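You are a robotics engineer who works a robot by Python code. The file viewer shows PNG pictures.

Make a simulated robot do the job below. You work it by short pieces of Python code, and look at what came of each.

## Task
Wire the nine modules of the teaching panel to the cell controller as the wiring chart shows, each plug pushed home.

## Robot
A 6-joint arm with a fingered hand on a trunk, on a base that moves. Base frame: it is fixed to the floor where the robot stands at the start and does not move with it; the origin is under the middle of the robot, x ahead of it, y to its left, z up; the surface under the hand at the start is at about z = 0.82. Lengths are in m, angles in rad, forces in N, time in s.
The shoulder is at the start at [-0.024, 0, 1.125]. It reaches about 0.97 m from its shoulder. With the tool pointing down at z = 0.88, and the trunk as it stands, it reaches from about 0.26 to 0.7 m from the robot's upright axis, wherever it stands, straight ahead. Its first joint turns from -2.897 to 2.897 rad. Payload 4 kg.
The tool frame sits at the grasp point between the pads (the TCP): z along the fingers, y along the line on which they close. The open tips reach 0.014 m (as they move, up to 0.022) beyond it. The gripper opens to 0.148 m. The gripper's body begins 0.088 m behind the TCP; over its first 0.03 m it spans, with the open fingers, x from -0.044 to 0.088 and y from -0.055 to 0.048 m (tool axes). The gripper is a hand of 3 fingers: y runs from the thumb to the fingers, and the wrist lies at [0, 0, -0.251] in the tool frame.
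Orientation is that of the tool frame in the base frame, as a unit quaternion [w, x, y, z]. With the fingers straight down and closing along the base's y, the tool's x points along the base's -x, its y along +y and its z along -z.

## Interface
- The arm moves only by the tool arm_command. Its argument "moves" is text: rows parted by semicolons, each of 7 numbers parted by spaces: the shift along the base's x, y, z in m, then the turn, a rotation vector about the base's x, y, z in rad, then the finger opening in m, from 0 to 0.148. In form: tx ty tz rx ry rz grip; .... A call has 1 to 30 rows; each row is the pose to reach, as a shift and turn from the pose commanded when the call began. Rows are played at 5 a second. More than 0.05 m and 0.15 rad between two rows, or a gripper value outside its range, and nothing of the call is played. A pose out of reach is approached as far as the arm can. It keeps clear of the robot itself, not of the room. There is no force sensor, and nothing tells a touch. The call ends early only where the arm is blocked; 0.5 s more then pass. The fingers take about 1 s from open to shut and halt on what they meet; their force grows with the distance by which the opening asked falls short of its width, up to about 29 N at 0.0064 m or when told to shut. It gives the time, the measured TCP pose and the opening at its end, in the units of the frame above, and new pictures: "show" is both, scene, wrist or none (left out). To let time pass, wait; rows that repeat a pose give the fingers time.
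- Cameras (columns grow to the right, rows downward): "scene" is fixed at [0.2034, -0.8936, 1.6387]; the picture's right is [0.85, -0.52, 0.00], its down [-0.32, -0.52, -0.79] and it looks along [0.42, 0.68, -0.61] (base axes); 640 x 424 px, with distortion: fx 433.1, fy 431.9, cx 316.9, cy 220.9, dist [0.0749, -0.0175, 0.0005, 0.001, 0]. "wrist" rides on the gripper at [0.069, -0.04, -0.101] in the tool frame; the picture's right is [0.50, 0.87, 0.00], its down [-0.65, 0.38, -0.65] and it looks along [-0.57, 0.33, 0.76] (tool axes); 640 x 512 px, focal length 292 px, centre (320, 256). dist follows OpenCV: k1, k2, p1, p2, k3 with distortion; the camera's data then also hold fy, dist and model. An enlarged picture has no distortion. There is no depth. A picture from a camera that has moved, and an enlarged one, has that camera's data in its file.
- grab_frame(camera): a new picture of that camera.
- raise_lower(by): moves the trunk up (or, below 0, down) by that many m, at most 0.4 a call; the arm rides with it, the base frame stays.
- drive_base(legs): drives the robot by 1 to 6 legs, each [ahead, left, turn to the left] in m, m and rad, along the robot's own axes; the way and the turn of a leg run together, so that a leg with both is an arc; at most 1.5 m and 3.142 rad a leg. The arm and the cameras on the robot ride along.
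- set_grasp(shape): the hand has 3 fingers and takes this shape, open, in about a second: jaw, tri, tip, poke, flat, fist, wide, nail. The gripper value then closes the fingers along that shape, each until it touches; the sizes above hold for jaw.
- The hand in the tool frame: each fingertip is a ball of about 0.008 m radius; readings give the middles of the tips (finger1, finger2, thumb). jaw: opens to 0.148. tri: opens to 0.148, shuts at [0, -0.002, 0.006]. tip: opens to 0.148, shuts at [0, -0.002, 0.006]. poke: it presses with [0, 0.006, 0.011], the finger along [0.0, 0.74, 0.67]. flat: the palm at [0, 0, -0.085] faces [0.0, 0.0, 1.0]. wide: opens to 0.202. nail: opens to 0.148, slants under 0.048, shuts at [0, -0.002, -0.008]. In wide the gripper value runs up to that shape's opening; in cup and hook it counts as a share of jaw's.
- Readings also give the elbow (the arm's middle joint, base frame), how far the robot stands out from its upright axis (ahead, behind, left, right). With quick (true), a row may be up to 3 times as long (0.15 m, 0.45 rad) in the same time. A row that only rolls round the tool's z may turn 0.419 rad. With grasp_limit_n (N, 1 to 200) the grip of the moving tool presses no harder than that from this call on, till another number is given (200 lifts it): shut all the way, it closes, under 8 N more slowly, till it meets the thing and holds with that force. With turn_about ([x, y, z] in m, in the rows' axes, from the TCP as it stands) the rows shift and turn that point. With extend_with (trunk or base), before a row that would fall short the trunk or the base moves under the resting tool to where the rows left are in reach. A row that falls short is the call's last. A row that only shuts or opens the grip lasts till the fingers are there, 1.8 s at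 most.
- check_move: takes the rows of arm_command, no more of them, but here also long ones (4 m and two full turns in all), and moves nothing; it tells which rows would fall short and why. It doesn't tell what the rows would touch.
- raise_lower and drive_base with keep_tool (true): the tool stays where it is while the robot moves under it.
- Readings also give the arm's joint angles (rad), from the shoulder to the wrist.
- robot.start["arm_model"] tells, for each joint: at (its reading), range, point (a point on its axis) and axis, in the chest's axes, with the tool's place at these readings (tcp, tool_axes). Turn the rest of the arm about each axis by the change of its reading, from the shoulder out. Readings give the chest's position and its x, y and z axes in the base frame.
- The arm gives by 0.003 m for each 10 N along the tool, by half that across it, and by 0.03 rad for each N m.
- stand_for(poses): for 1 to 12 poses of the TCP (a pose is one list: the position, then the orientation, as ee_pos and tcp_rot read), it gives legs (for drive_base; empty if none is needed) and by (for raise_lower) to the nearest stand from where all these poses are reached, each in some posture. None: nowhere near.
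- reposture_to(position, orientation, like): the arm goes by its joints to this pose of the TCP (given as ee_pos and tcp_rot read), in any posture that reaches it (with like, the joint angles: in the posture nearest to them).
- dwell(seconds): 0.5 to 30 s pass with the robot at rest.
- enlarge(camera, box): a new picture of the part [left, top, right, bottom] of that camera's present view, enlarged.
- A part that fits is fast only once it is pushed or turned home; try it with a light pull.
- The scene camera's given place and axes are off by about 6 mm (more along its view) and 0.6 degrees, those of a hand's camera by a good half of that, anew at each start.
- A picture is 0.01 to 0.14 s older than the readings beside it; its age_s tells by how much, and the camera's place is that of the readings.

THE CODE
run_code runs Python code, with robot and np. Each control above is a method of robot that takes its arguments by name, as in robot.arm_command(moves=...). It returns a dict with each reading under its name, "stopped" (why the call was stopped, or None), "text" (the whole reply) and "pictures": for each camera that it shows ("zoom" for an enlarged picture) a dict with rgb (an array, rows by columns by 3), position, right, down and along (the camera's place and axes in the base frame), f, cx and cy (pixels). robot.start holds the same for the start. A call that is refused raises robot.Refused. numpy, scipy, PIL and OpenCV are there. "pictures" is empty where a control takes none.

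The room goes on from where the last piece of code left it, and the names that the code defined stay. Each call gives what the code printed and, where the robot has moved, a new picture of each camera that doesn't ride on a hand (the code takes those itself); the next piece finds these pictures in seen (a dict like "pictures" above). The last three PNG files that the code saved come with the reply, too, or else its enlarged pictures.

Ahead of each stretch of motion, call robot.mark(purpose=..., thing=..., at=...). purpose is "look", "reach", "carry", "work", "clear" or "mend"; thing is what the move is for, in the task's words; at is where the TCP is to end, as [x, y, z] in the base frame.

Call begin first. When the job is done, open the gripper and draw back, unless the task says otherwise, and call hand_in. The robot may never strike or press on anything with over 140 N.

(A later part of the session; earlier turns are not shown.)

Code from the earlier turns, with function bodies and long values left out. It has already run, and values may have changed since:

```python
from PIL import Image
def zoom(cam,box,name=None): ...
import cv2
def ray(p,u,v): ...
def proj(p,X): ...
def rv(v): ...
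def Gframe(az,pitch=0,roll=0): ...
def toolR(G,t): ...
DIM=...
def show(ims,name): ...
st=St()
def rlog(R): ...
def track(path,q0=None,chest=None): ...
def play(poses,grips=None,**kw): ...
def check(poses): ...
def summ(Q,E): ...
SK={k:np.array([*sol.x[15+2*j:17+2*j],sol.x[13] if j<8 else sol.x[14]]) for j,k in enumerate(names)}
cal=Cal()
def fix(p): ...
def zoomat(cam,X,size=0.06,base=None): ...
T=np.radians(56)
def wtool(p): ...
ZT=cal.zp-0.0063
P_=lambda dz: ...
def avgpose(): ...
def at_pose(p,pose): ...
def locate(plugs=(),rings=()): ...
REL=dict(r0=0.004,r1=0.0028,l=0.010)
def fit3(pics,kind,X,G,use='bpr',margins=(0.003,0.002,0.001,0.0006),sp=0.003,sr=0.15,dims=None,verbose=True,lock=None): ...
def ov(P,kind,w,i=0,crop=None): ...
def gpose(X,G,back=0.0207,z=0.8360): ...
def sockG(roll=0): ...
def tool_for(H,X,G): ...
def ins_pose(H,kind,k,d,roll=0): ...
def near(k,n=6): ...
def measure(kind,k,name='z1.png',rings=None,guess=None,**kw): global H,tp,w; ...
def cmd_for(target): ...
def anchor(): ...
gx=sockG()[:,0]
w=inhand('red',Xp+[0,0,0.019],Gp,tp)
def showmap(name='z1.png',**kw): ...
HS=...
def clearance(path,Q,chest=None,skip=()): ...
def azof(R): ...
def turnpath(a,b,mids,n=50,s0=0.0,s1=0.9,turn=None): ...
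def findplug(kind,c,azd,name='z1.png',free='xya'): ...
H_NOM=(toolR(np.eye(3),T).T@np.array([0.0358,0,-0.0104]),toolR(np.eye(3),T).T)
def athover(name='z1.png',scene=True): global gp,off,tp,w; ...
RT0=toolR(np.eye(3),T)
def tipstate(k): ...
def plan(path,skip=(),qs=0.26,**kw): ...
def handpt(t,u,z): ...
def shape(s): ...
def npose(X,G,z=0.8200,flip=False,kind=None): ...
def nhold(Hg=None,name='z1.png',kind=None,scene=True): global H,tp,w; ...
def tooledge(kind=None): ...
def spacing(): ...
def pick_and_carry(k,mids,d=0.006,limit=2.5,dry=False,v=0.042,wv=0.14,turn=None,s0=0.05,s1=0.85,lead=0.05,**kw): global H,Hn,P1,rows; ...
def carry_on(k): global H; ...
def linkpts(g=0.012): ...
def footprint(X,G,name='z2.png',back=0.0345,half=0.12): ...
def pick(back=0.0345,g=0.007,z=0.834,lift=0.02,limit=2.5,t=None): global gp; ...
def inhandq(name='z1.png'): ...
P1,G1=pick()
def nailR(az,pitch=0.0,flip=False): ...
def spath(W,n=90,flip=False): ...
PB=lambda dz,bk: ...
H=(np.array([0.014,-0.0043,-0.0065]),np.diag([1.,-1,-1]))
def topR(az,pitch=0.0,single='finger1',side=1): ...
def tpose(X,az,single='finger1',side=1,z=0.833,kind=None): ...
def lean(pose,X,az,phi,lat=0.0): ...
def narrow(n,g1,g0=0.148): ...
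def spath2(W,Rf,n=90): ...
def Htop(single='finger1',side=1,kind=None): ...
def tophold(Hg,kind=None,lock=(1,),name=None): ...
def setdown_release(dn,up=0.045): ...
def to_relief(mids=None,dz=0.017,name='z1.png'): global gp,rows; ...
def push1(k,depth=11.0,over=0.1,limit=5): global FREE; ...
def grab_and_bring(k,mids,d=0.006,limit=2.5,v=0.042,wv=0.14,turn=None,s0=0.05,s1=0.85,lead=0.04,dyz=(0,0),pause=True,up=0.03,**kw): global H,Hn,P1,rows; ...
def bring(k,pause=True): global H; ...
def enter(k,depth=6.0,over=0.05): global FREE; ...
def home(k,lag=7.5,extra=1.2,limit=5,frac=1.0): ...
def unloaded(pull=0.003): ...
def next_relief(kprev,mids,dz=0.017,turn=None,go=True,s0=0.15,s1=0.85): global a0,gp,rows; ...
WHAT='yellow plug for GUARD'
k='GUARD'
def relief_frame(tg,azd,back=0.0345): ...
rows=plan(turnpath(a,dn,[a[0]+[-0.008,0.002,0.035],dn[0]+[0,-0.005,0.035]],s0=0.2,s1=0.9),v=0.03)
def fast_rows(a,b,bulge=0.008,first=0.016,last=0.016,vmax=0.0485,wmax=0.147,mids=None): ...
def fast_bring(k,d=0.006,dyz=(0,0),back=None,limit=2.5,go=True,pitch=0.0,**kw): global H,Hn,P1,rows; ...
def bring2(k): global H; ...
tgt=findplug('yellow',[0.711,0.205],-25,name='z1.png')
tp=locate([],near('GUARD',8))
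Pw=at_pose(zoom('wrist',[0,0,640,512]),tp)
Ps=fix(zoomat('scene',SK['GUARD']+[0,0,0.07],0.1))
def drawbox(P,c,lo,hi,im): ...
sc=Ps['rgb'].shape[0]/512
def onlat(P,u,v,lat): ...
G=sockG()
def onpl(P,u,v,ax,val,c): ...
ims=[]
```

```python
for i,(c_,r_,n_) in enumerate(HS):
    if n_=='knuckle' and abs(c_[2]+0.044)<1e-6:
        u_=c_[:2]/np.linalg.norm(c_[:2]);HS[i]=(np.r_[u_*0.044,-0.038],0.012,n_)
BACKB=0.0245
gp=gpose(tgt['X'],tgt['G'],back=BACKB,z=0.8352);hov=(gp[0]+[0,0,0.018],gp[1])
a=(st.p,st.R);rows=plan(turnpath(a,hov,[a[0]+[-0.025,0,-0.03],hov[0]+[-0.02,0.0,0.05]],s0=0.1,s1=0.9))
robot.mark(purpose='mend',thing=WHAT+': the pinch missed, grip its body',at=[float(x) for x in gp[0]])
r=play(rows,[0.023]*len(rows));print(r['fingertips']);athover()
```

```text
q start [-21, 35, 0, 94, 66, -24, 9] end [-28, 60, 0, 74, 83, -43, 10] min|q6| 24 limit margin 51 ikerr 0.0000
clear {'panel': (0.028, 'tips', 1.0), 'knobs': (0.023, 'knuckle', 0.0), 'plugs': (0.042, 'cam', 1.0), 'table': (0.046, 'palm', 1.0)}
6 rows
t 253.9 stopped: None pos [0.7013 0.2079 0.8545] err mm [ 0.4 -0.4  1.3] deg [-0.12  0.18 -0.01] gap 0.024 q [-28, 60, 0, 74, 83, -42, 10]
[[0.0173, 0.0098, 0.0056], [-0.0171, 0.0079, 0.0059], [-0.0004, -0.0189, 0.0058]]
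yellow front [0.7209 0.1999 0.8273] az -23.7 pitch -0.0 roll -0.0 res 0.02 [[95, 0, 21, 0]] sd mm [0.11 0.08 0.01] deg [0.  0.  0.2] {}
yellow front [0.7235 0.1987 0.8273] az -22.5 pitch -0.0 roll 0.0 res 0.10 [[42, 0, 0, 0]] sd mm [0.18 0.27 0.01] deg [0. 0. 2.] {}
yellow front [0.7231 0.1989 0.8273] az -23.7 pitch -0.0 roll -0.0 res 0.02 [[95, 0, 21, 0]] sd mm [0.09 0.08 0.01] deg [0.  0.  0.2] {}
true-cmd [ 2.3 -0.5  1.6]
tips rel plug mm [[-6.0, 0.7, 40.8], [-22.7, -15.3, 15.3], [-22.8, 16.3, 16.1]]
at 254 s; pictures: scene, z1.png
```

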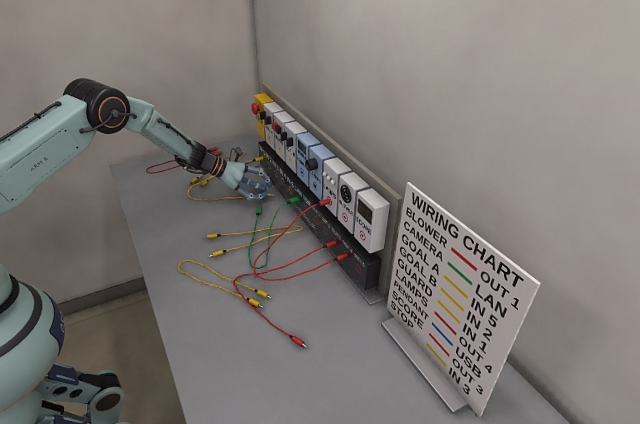

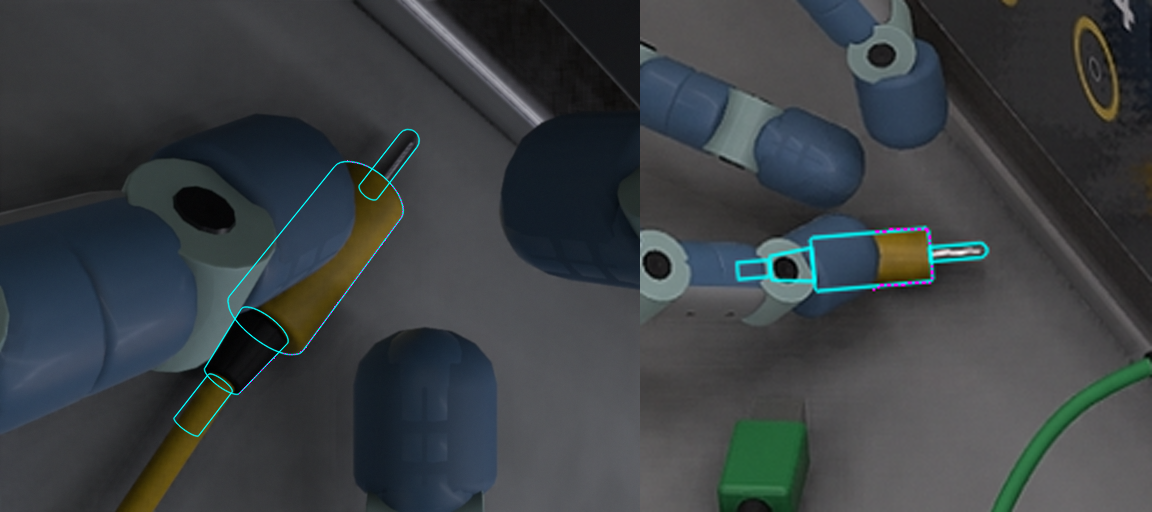

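```python
def Hb_(back): return (RT0.T@np.array([back+0.0003,0,-0.0105]),RT0.T)
def inhandb(back,name='z2.png'):
    kind=tgt['kind'];P=wtool(zoom('wrist',[245,165,395,285]));Hn_=Hb_(back)
    w_=fit3([P],kind,Hn_[0],Hn_[1],use='bpr',sp=0.003,sr=0.2,verbose=False,margins=(0.005,0.004,0.003,0.002,0.001,0.0006))
    a_=RT0@w_['X'];d_=RT0@w_['G'][:,0];n=[len(e) for e in w_['E'][0]];t_=np.array(st.r['fingertips'])@RT0.T*1000
    print('front in hand mm',np.round(a_*1000,1),'pitch up %.1f yaw %.1f'%tuple(np.degrees([np.arcsin(d_[2]),np.arctan2(d_[1],d_[0])])),n,'pair',np.round((t_[1]+t_[2])/2,1),'top',np.round(t_[0],1),'spacing %.1f'%spacing())
    if name: show([ov(P,kind,w_,0)],name)
    return (w_['X'],w_['G']) if n[0]>20 and np.linalg.norm(a_-RT0@Hn_[0])<0.012 else None
def body_bring(k,mids,back=0.0235,d=0.008,dyz=(0,0),limit=5,g=0.011,go=True,v=0.042,wv=0.14,turn=None,s0=0.05,s1=0.85,lead=0.03,up=0.03,z=0.8352,pause=False):
    global H,rows,Hn,gp,BK
    kind=tgt['kind'];BK=back;gp=gpose(w['X'],Gframe(w['a']),back=back,z=z);Hn=Hb_(back);g0=st.g
    e_=ins_pose(Hn,kind,k,d);e_=(e_[0]+sockG()@np.array([0,dyz[0],dyz[1]]),e_[1]);a=P_(0.006)
    path=turnpath(a,e_,[a[0]+[0,0,up]]+[np.array(m) for m in mids]+[e_[0]-lead*gx+[0,0,0.003]],s0=s0,s1=s1,turn=turn,n=60)
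    rows=[a]+plan(path,v=v,w=wv);c_=check([P_(0)]+rows).split('\n')[0];print(c_)
    tipd=min(-(p_+R_@(Hn[0]+DIM[kind]['pl']*Hn[1][:,0])-SK[k])@gx for p_,R_ in path);print('pin to face min %.1f mm'%(tipd*1000))
    if not go or 'every row' not in c_ or tipd<0.003: return
    z0=min(0.009,st.p[2]-z-0.002)
    play([P_(z_) for z_ in[z0,0.003,0,0,0,0]],[g0,g0,g0-0.003,g,g,g],grasp_limit_n=limit);print(st.r['fingertips'],'spacing %.1f'%spacing())
    robot.mark(purpose='carry',thing=WHAT,at=[float(x) for x in rows[-1][0]])
    if pause:
        play(rows[:2])
        if not inhandb(back): print('NOT IN HAND');return
        play(rows[2:])
    else: play(rows)
    return arrived(k)
def arrived(k):
    global H
    Hh=inhandb(BK)
    if Hh is None: print('LOST?');return
    H=Hh;e=measure(tgt['kind'],k,margins=(0.005,0.004,0.003,0.002,0.001,0.0006),use='bpr');anchor();print(tipstate(k));return e
e=body_bring(k,[[0.69,0.195,0.97]],dyz=(0.001,-0.005),lead=0.02)
```

```text
q start [-28, 62, 0, 73, 84, -43, 11] end [-20, 36, 0, 92, 67, -24, 6] min|q6| 24 limit margin 53 ikerr 0.0000
clear {'panel': (0.022, 'tips', 1.0), 'knobs': (0.014, 'knuckle', 1.0), 'plugs': (0.034, 'cam', 0.0), 'table': (0.034, 'palm', 0.0)}
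6 rows
every row is in reach
pin to face min 8.0 mm
t 255.9 stopped: None pos [0.7001 0.21   0.8368] err mm [0.8 1.2 1.6] deg [-0.06  0.04  0.13] gap 0.0168 q [-28, 62, 0, 72, 83, -43, 11]
[[0.0083, 0.0049, 0.0028], [-0.0121, 0.0086, 0.0044], [0.0002, -0.0129, 0.004]] spacing 24.8
t 257.7 stopped: None pos [0.7042 0.1758 1.011 ] err mm [ 0.1  0.4 -0.1] deg [-0.1   0.06 -0.03] gap 0.015 q [-21, 36, 0, 92, 67, -24, 6]
front in hand mm [23.9 -1.3 -8.9] pitch up -0.2 yaw -6.1 [75, 23, 31, 0] pair [ 0.6 -0.5 -9.2] top [10.1  0.2  7.1] spacing 25.3
true [0.7049 0.1759 1.0123] true-cmd mm [0.8  0.52 1.21] [-0.11  0.02 -0.09] 6
yellow front [0.7302 0.1716 1.0022] az -7.5 pitch 4.7 roll -0.2 res 0.12 [[74, 26, 32, 0], [33, 31, 0, 0]] sd mm [0.1  0.07 0.09] deg [0.  0.5 0.3] {}
tips rel plug mm [[-14.0, 1.7, 18.5], [-24.9, -12.1, 3.1], [-24.7, 13.2, 3.0]]
TIP rel socket mm [-5.62 -1.64 -2.36] front gap 19.26 roll,pitch(down+),yaw [-0.4 -4.7 -3.3]
(array([-5.6226, -1.6353, -2.3586]), array([-51.0973,   0.9587,  -6.0759]))
at 258 s; pictures: scene, z2.png, z1.png
```

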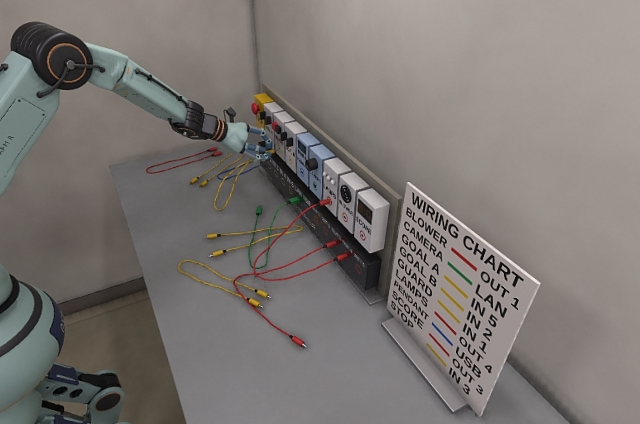

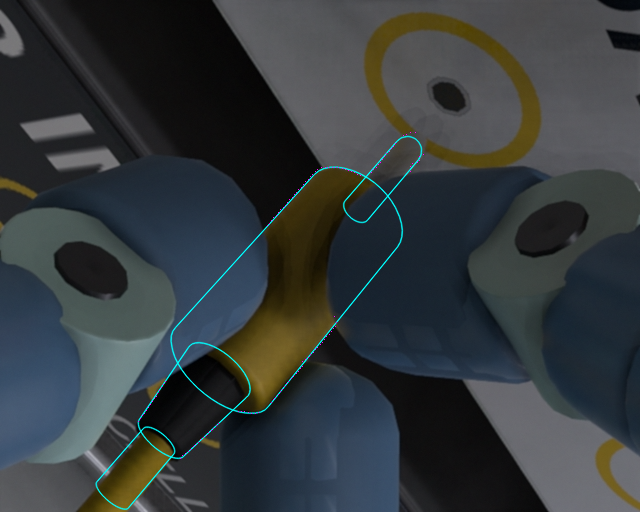

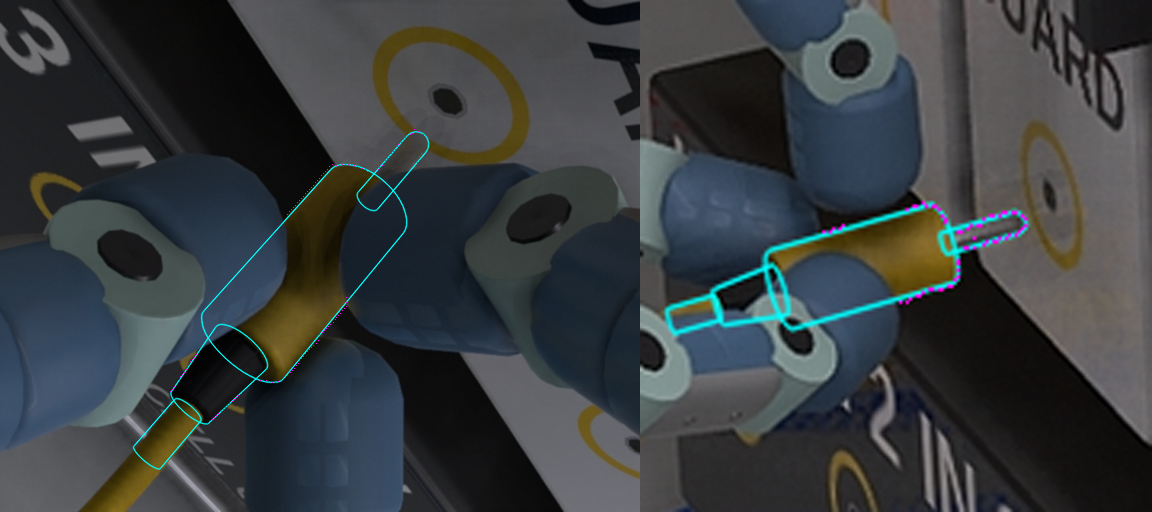

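```python
enter(k,depth=7.0,over=-0.05)
```

```text
t 259.0 stopped: None pos [0.7157 0.1747 1.0134] err mm [-1.1 -0.6  0. ] deg [-0.05  0.05 -0.13] gap 0.0145 q [-20, 37, 0, 89, 71, -23, 3]
[[0.0101, 0.0056, 0.0044], [-0.0111, 0.0065, 0.0038], [0.0005, -0.011, 0.0039]]
true [0.7172 0.1748 1.0148] true-cmd mm [ 0.41 -0.48  1.4 ] [-0.12  0.   -0.17] 8
yellow front [0.7384 0.1722 1.0022] az -5.7 pitch 16.3 roll 0.2 res 0.07 [[77, 0, 24, 0], [29, 0, 0, 0]] sd mm [0.11 0.11 0.17] deg [0.  1.7 1. ] {}
tips rel plug mm [[-5.3, 1.0, 22.0], [-19.2, -10.7, 11.0], [-18.6, 10.3, 11.8]]
TIP rel socket mm [ 2.03 -0.03  0.46] front gap 11.12 roll,pitch(down+),yaw [ -0.  -16.3  -1.4]
lag 0.3 (array([ 2.0263, -0.0263,  0.4569]), array([-41.8146,   1.0972, -12.3962]))
at 259 s; pictures: scene, z1.png
```

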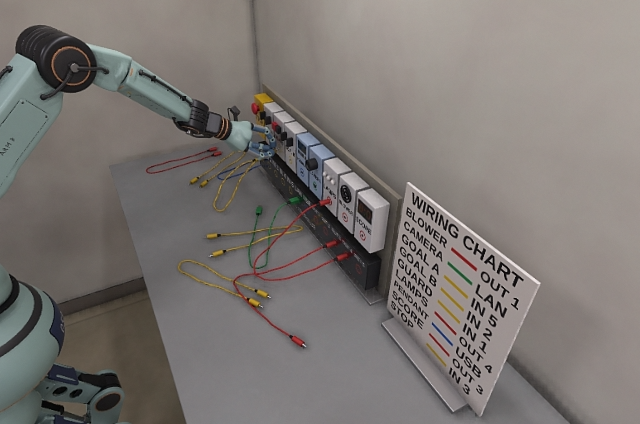

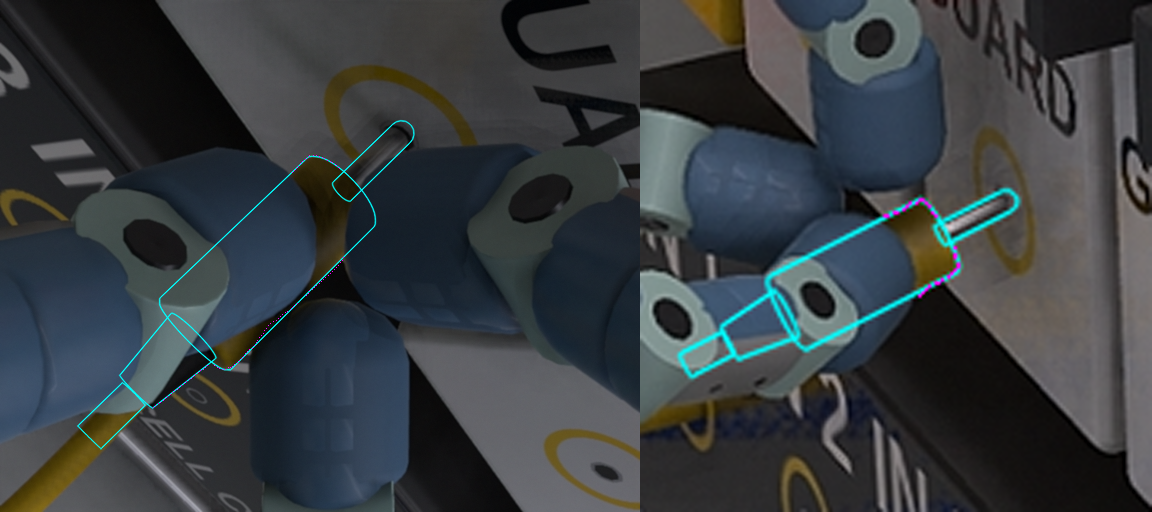

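```python
def centric(Xf,Gp,tdeg,behind=0.0065,up=0.001,kind=None,az=None):
    """tool pose whose closing point lies on the plug's relief"""
    kind=kind or tgt['kind'];R=toolR(Gframe(cal.az if az is None else az),np.radians(tdeg));c=Xf-(DIM[kind]['L']+behind)*Gp[:,0]+[0,0,up]
    return c-R@np.array([0,-0.0008,0.0048]),R
def fingerpts(pose,g):
    r_=0.0082+g/2;out=[]
    for ph in(30,150,-90):
        u_=np.array([np.cos(np.radians(ph)),np.sin(np.radians(ph)),0]);a_=u_*r_+[0,0,0.006];b_=u_*(r_+0.017)+[0,0,-0.009];c_=u_*(r_+0.033)+[0,0,-0.037]
        out.append(np.array([pose[0]+pose[1]@(x+(y-x)*f_) for x,y in((a_,b_),(b_,c_)) for f_ in np.linspace(0,1,5)]))
    return out
def plugdist(pose,g,Xf,Gp,kind='yellow'):
    out=[]
    for F in fingerpts(pose,g):
        l=(F-Xf)@Gp;rad=np.hypot(l[:,1],l[:,2]);L=DIM[kind]['L'];rr=DIM[kind].get('r',0.009)
        d1=np.hypot(np.maximum(0,rad-rr),np.maximum(0,np.maximum(l[:,0],-L-l[:,0])));d2=np.hypot(np.maximum(0,rad-0.0035),np.maximum(0,np.maximum(l[:,0]+L,-L-0.025-l[:,0])))
        out.append(round(float((np.minimum(d1,d2).min()-0.0085)*1000),1))
    return out
Xf,Gp=w['X'].copy(),w['G'].copy();tgtpose=centric(Xf,Gp,90,az=np.arctan2(Gp[1,0],Gp[0,0]))
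cp=np.array([0,-0.0008,0.0048]);c0=tp[0]+tp[1]@cp;c1=tgtpose[0]+tgtpose[1]@cp;w_=rlog(tgtpose[1]@tp[1].T)
poses=[]
for f_,h_ in((0.0,0.0),(0.2,0.12),(0.42,0.35),(0.64,0.62),(0.86,0.88),(1,1)):
    R_=rv(w_*f_)@tp[1];poses.append((c0+(c1-c0)*h_-R_@cp,R_));print(plugdist(poses[-1],0.025,Xf,Gp))
rows=[cmd_for(p_) for p_ in poses];Q,E=track(rows);summ(Q,E);clearance(rows,Q);print(check(rows).split('\n')[0]);print((c1-c0)*1000)
```

```text
[11.9, 3.8, 4.7]
[12.1, 3.2, 3.9]
[10.9, 3.0, 3.1]
[9.0, 3.8, 3.4]
[6.9, 6.3, 5.4]
[6.0, 7.8, 6.7]
q start [-20, 36, 0, 92, 67, -24, 6] end [-23, 50, 0, 100, 30, -72, 46] min|q6| 24 limit margin 43 ikerr 0.0000
clear {'panel': (0.022, 'tips', 0.0), 'knobs': (0.014, 'knuckle', 0.0)}
every row is in reach
[-15.556    0.2831 -18.2274]
at 259 s; pictures: scene
```

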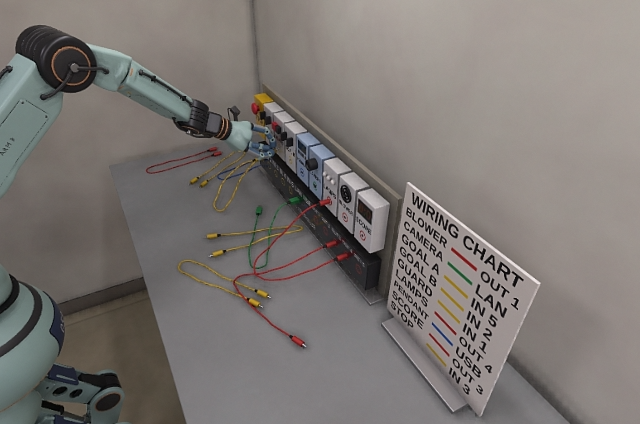

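```python
anchor();rows=[cmd_for(p_) for p_ in poses];print(np.round((rows[0][0]-st.p)*1000,2))
robot.mark(purpose='mend',thing=WHAT+': regrip its relief where it hangs in the socket',at=[float(x) for x in rows[-1][0]])
r=play(rows,[0.028]*len(rows));print(r['fingertips'])
e=measure('yellow',k,guess=(Xf,Gp),margins=(0.005,0.004,0.003,0.002,0.001,0.0006),use='br');anchor();print(tipstate(k))
```

```text
[0. 0. 0.]
t 261.5 stopped: None pos [0.6988 0.1757 0.9923] err mm [-1.4 -0.1 -0.2] deg [ 0.04 -0.24 -0.05] gap 0.0287 q [-22, 51, 0, 98, 29, -70, 46]
[[0.0194, 0.011, 0.0055], [-0.019, 0.0116, 0.007], [0.0001, -0.0221, 0.0057]]
true [0.7003 0.1759 0.9937] true-cmd mm [0.15 0.15 1.19] [-0.01 -0.23 -0.05] 8
yellow front [0.7383 0.1723 1.0017] az -6.6 pitch 17.5 roll 0.5 res 0.05 [[148, 0, 18, 0], [85, 0, 5, 0]] sd mm [0.11 0.1  0.09] deg [0.  0.4 0.4] {}
tips rel plug mm [[-27.0, -0.3, 23.5], [-35.0, -20.3, -8.4], [-37.0, 18.4, -8.4]]
TIP rel socket mm [ 1.9  -0.11  0.2 ] front gap 11.15 roll,pitch(down+),yaw [  0.1 -17.5  -2.3]
(array([ 1.9038, -0.1089,  0.2036]), array([-41.6514,   1.6766, -13.5168]))
at 262 s; pictures: scene, z1.png
```

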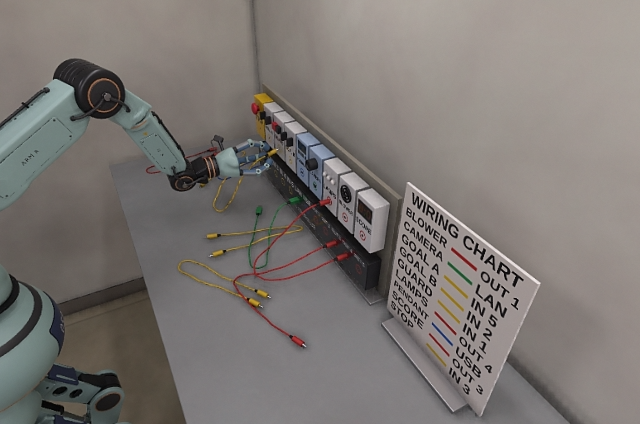

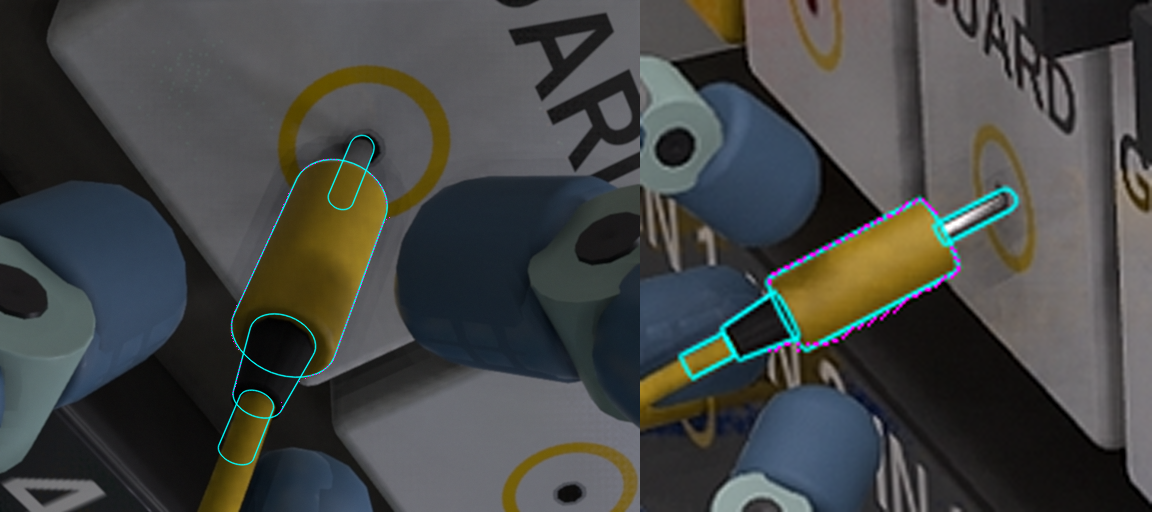

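```python
tg_=centric(w['X'],w['G'],90,behind=0.007,up=0.0005,az=azof(tp[1]));c_=(cmd_for(tg_)[0],st.R);print(np.round((c_[0]-st.p)*1000,1))
r=play([c_,c_,c_,c_,c_],[0.022,0.014,0.004,0.0,0.0],grasp_limit_n=5);print(r['fingertips'])
e=measure('yellow',k,guess=(w['X'],w['G']),margins=(0.005,0.004,0.003,0.002,0.001,0.0006),use='bpr');anchor();print(tipstate(k))
```

```text
[ 0.   0.  -1.6]
t 264.6 stopped: None pos [0.7006 0.1769 0.9915] err mm [0.4 1.1 0.6] deg [ 0.12 -0.22  0.02] gap 0.0 q [-22, 51, 0, 97, 30, -70, 46]
[[0.0061, 0.0044, 0.0062], [-0.0053, 0.0039, 0.006], [-0.0004, -0.0071, 0.0061]]
true [0.701  0.1766 0.9916] true-cmd mm [0.85 0.86 0.62] [-0.03 -0.18 -0.07] 5
yellow front [0.7456 0.1852 1.0038] az 68.3 pitch 7.1 roll -18.1 res 0.20 [[35, 0, 1, 0], [20, 5, 1, 0]] sd mm [0.13 0.2  0.29] deg [0.  1.2 0.8] {}
tips rel plug mm [[-23.9, 31.0, 8.2], [-30.2, 32.7, -1.1], [-18.9, 36.6, -2.6]]
TIP rel socket mm [-0.8  26.79 -0.1 ] front gap 4.88 roll,pitch(down+),yaw [-11.1 -17.5  70.6]
(array([-0.7958, 26.7943, -0.1001]), array([-14.4217, -16.4563,  -5.7756]))
at 265 s; pictures: scene, z1.png
```

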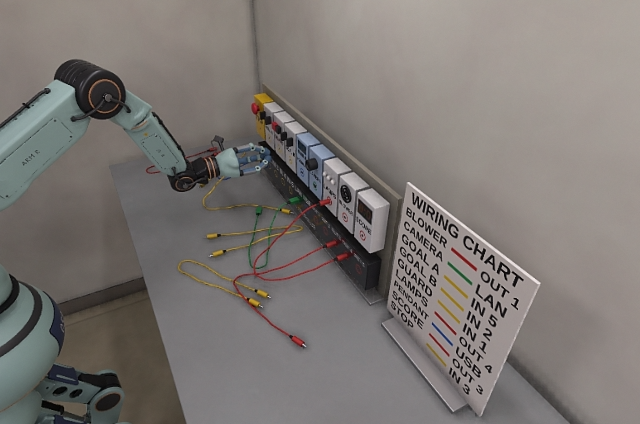

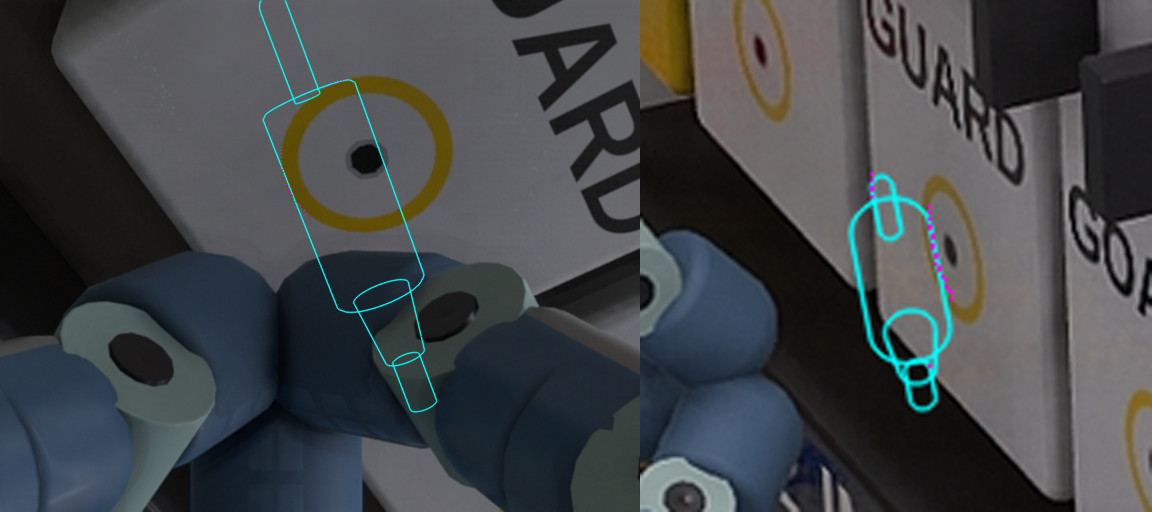

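```python
import inspect
names=[n for n,v in globals().items() if inspect.isfunction(v) and v.__module__ in (None,'__main__',__name__)]
im,g=showmap('z1.png',x0=0.27,x1=0.92,y0=-0.45,y1=0.68)
p=robot.grab_frame(camera='scene')['pictures']['scene'];Image.fromarray(cv2.resize(p['rgb'],(1280,848),interpolation=cv2.INTER_CUBIC)).save('z2.png')
p=robot.grab_frame(camera='wrist')['pictures']['wrist'];Image.fromarray(p['rgb']).save('z3.png')
```

```text
at 265 s; pictures: z1.png, z2.png, z3.png
```

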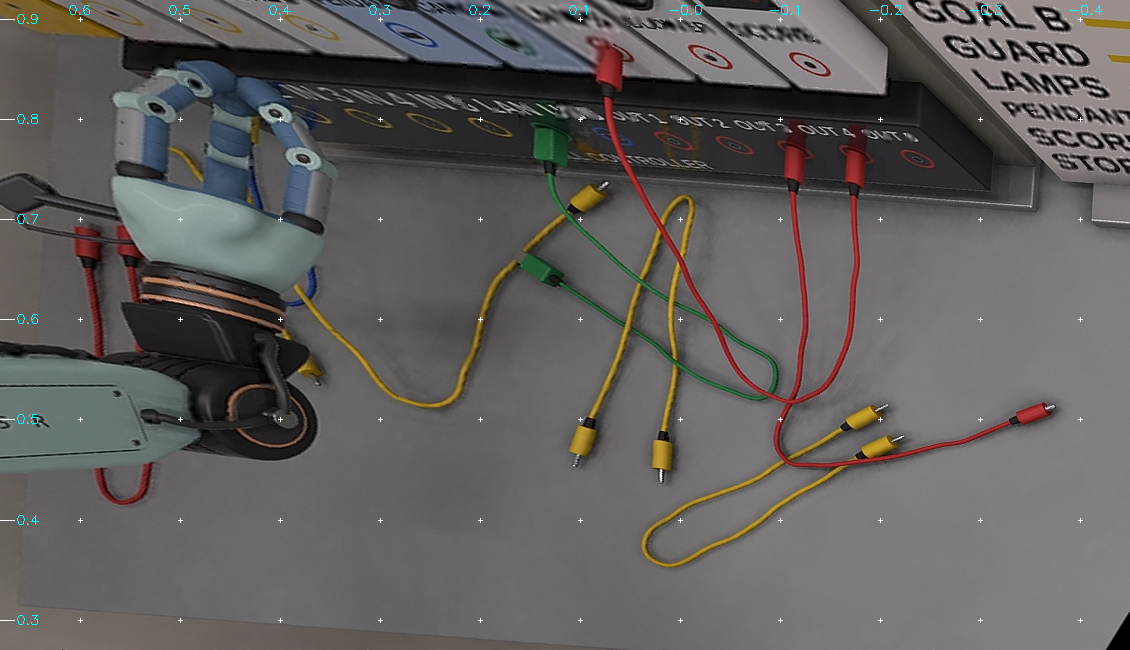

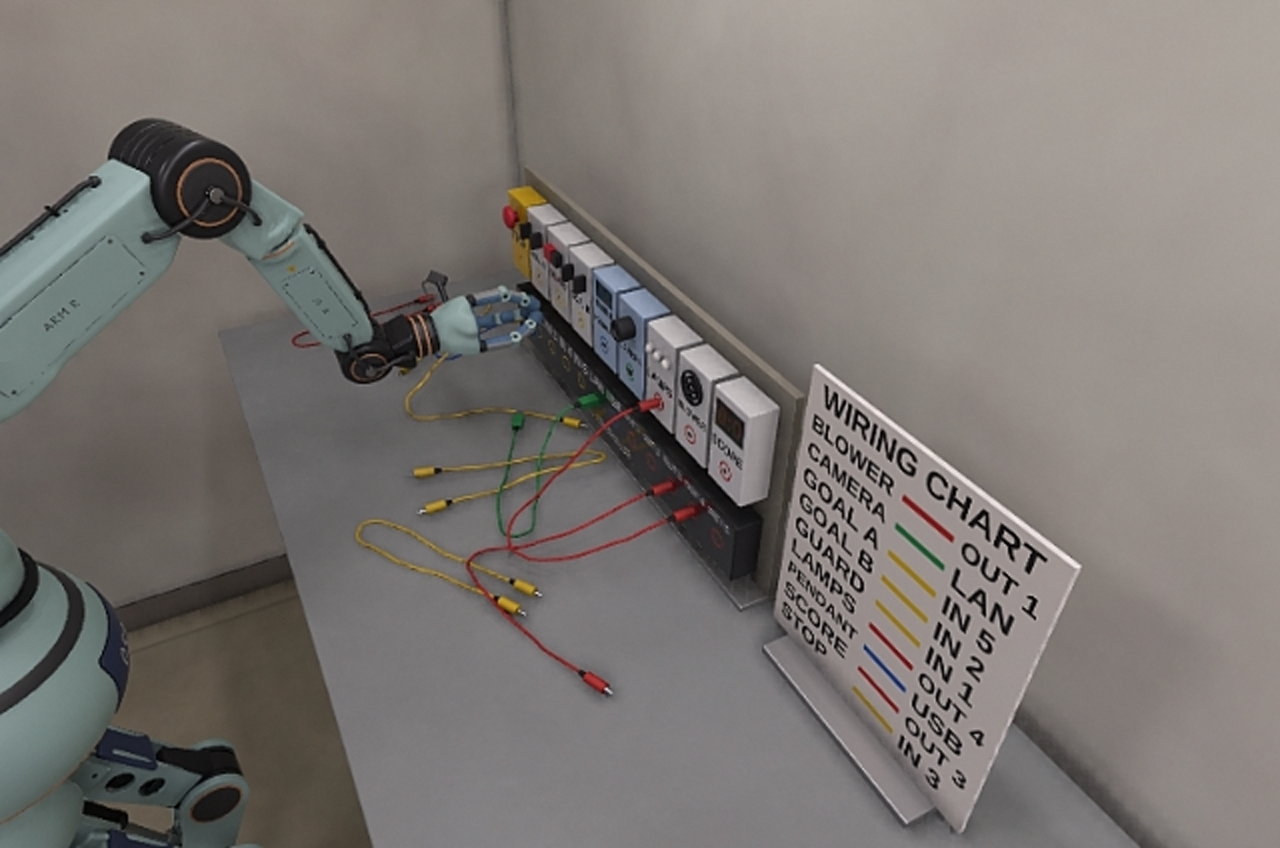

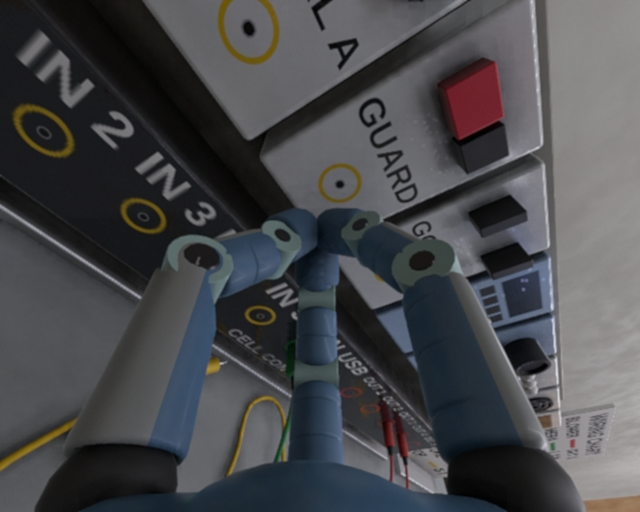

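```python
print(REL,H_NOM,np.degrees(T))
p=zoom('wrist',[240,170,400,298],'z1.png')
p=zoom('scene',[330,240,440,313],'z2.png')
```

```text
{'r0': 0.00403, 'r1': 0.0029, 'l': 0.01} (array([0.0099, 0.0057, 0.0355]), array([[ 0.4843,  0.5   ,  0.718 ],
       [ 0.2796, -0.866 ,  0.4145],
       [ 0.829 ,  0.    , -0.5592]])) 56.0
at 265 s; pictures: z1.png, z2.png
```

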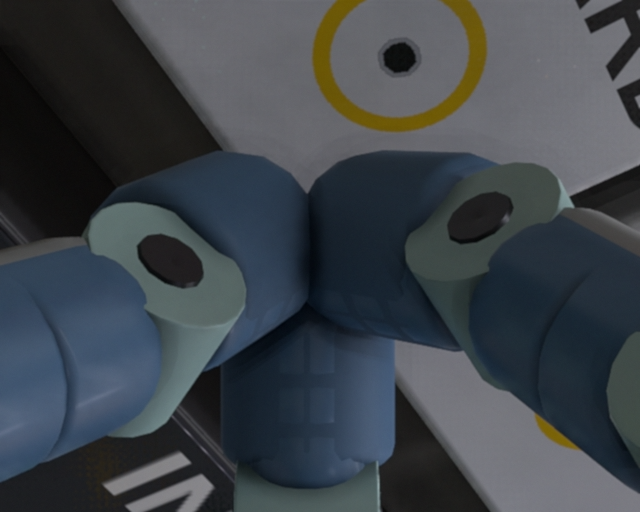

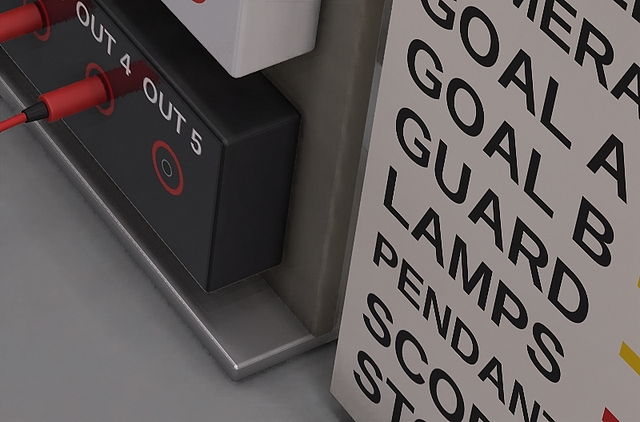

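```python
G=sockG();O=SK['PENDANT'].copy();O[2]=ZT
P=fix(zoom('scene',[335,265,406,312]));im=cv2.resize(P['rgb'],None,fx=2,fy=2,interpolation=cv2.INTER_CUBIC)
im=np.clip(im.astype(float)*1.7,0,255).astype(np.uint8)
Image.fromarray(im).save('z1.png');P1_=P
P2_=fix(zoom('scene',[240,160,311,207]));im=cv2.resize(P2_['rgb'],None,fx=2,fy=2,interpolation=cv2.INTER_CUBIC)
im=np.clip(im.astype(float)*1.7,0,255).astype(np.uint8);Image.fromarray(im).save('z2.png')
p=zoom('wrist',[0,150,320,406]);P3_=at_pose(p,avgpose());im=cv2.resize(P3_['rgb'],None,fx=2,fy=2,interpolation=cv2.INTER_CUBIC)
im=np.clip(im.astype(float)*1.7,0,255).astype(np.uint8);Image.fromarray(im).save('z3.png')
print(P1_['rgb'].shape,P2_['rgb'].shape,P3_['rgb'].shape,cal.sh)
```

```text
(422, 640, 3) (422, 640, 3) (512, 640, 3) [-0.0003 -0.0019  0.01    0.0099  0.0083 -0.1875  0.779 ]
at 265 s; pictures: z1.png, z2.png, z3.png
```

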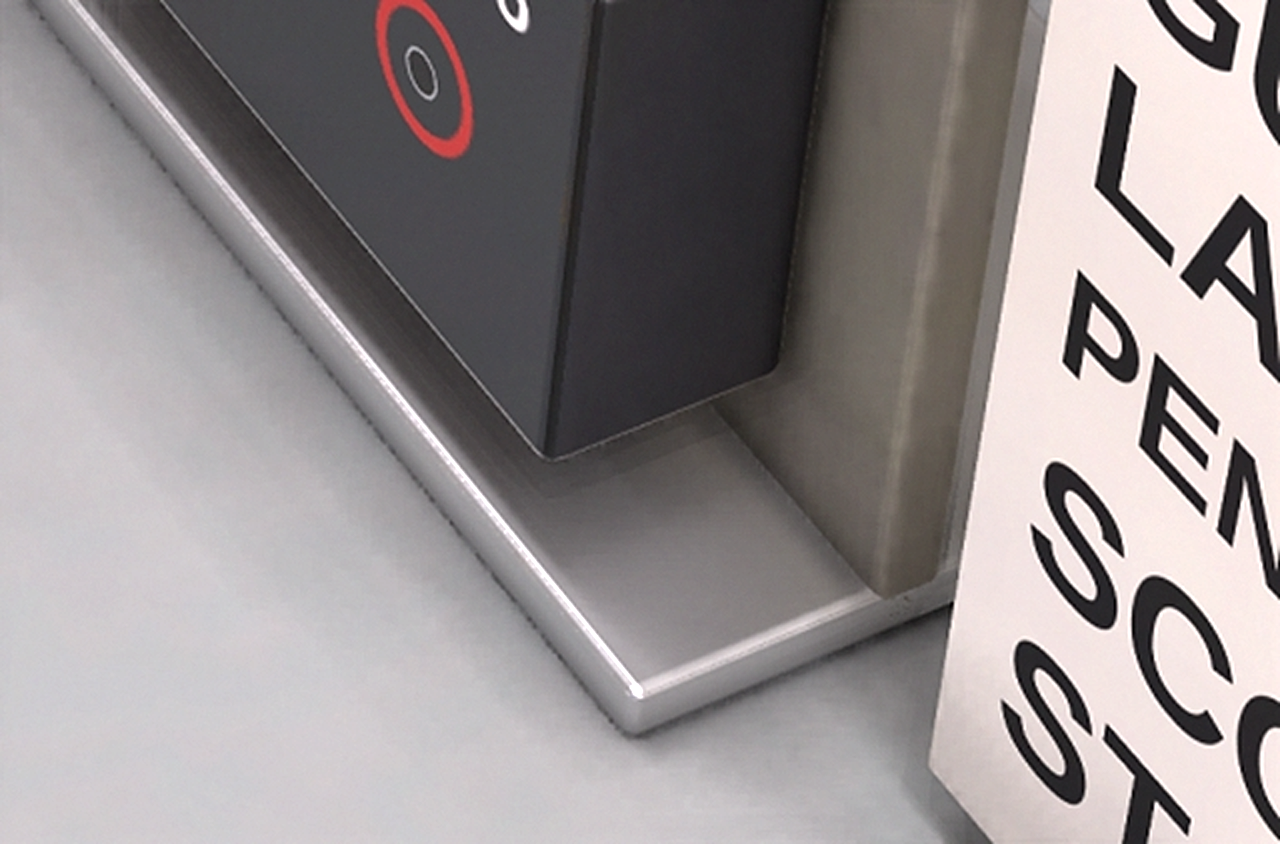

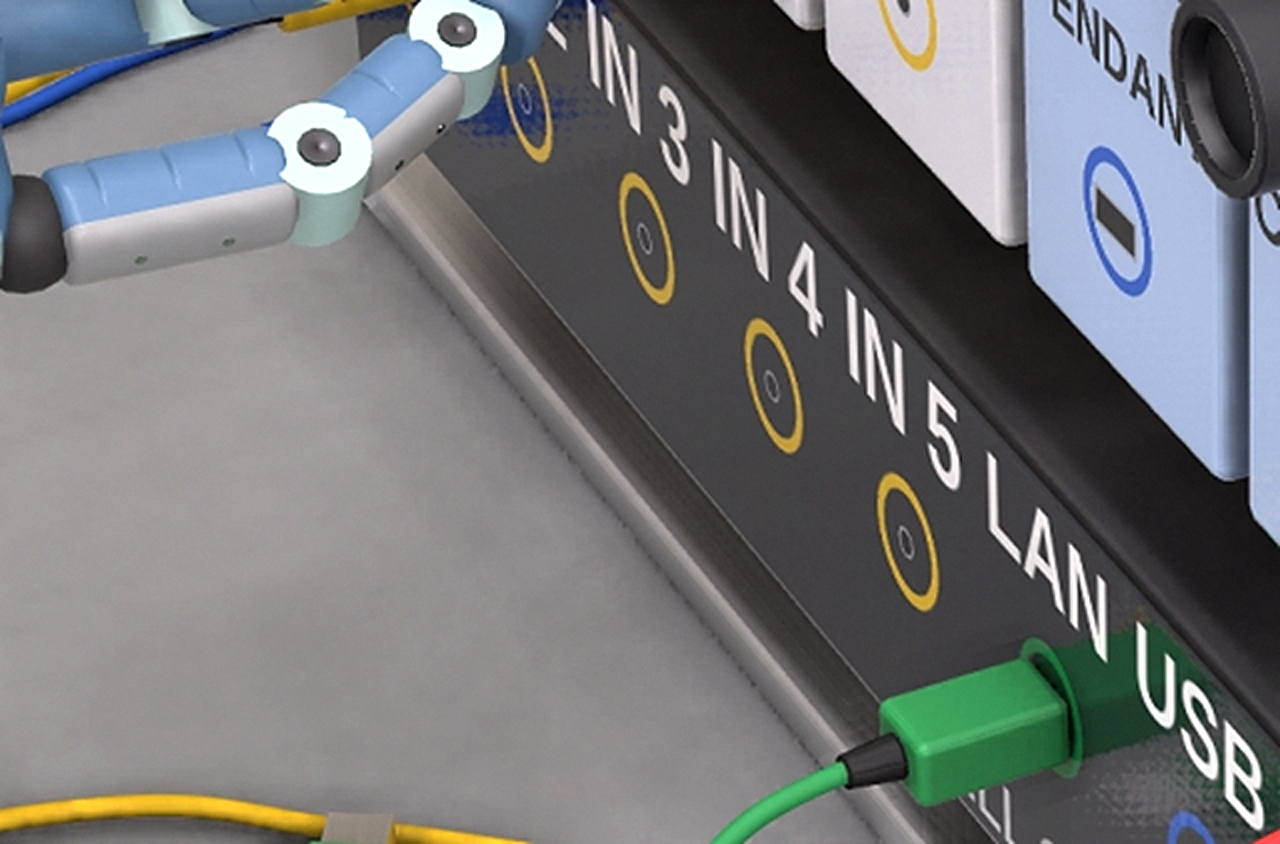

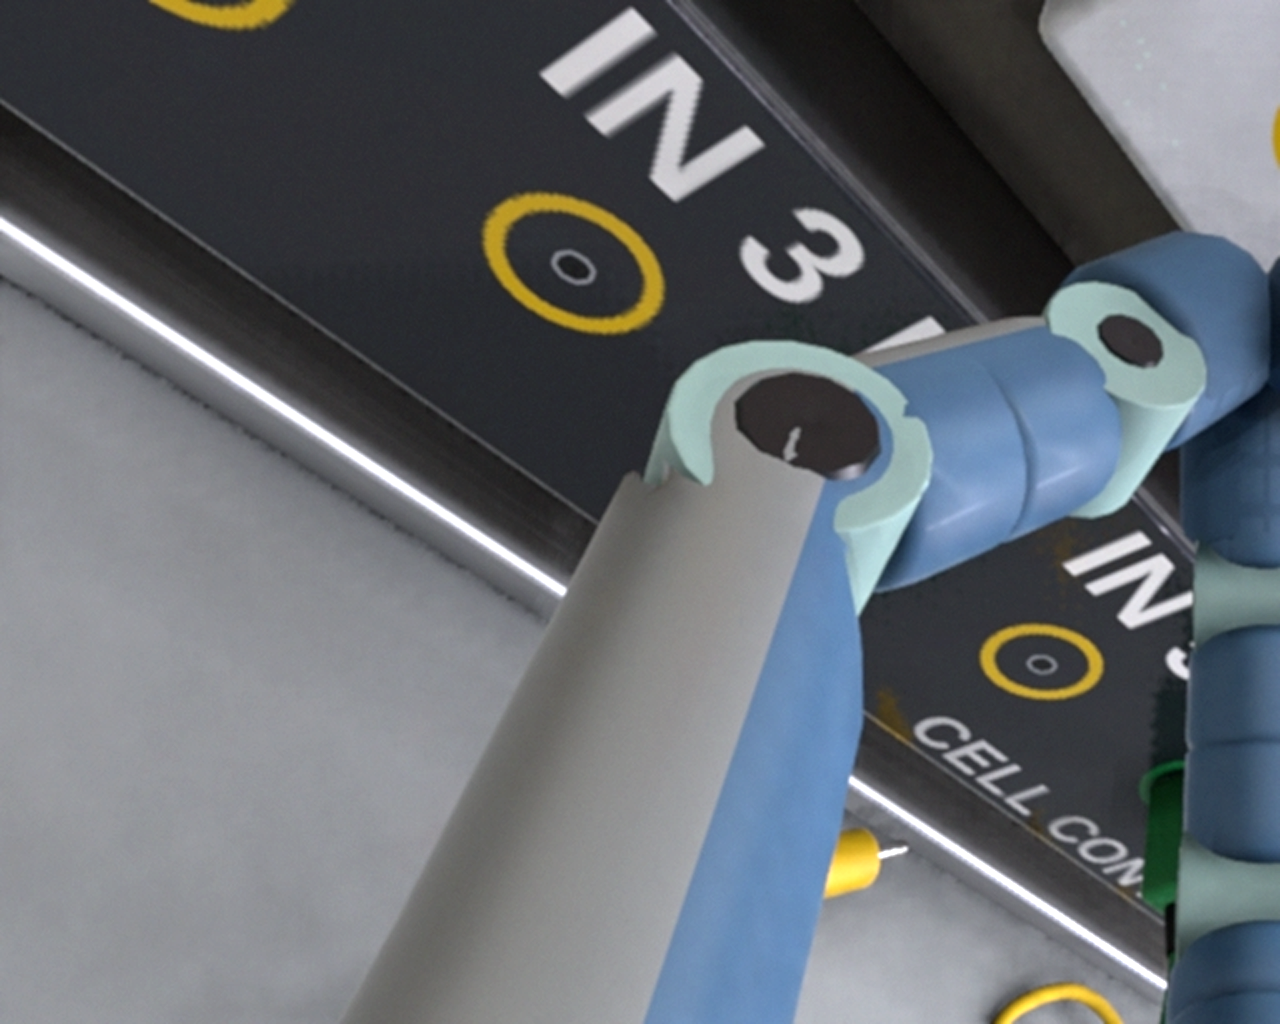

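```python
f=lambda P,u,v,ax,val:onpl(P,u/2,v/2,ax,val,O)
print('plate corner bottom',f(P1_,633,738,2,0.0))
c=f(P1_,633,738,2,0.0)
print('plate corner top',f(P1_,638,690,0,c[0]/1000+0.0005))
print('plate bottom edge',f(P1_,200,210,2,0.0),f(P1_,40,22,2,0),f(P2_,400,243,2,0),f(P2_,800,752,2,0))
print('ctrl corner bottom',f(P1_,548,461,0,0.0),'back',f(P1_,778,372,2,0.04))
print('ctrl bottom edge',f(P1_,165,0,0,0.0),f(P2_,430,153,0,0),f(P2_,870,690,0,0),f(P3_,0,100,0,0),f(P3_,595,522,0,0))
print('board foot',f(P1_,880,597,2,0.012),f(P1_,712,408,2,0.012))
print('wrist: plate bottom',f(P3_,0,277,2,0),f(P3_,545,620,2,0),'top',f(P3_,0,223,2,0.0115),f(P3_,562,592,2,0.0115))
tgt=findplug('yellow',[0.718,0.088],-50,'z1.png')
```

```text
plate corner bottom [   1.6 -369.2    0. ]
plate corner top [   2.1 -368.4    8.7]
plate bottom edge [   1.  -254.3    0. ] [  -0.1 -208.7    0. ] [  1.2 330.6   0. ] [ -0.8 133.2   0. ]
ctrl corner bottom [   0.  -345.5   33.3] back [  33.4 -351.1   40. ]
ctrl bottom edge [   0.  -242.7   33.2] [  0.  306.1  34.2] [  0.  102.3  32.6] [  0.  251.8  30.9] [  0.  157.6  30.9]
board foot [  39.4 -372.    12. ] [  38.7 -331.5   12. ]
wrist: plate bottom [ -0.4 237.6   0. ] [ -0.2 144.3   0. ] top [ -1.3 242.2  11.5] [ -1.4 148.8  11.5]
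yellow front [0.7311 0.0811 0.8273] az -52.3 pitch 0.0 roll -0.0 res 0.15 [[83, 0, 17, 0]] sd mm [0.13 0.22 0.01] deg [0.  0.  0.6] {}
at 265 s; pictures: z1.png
```

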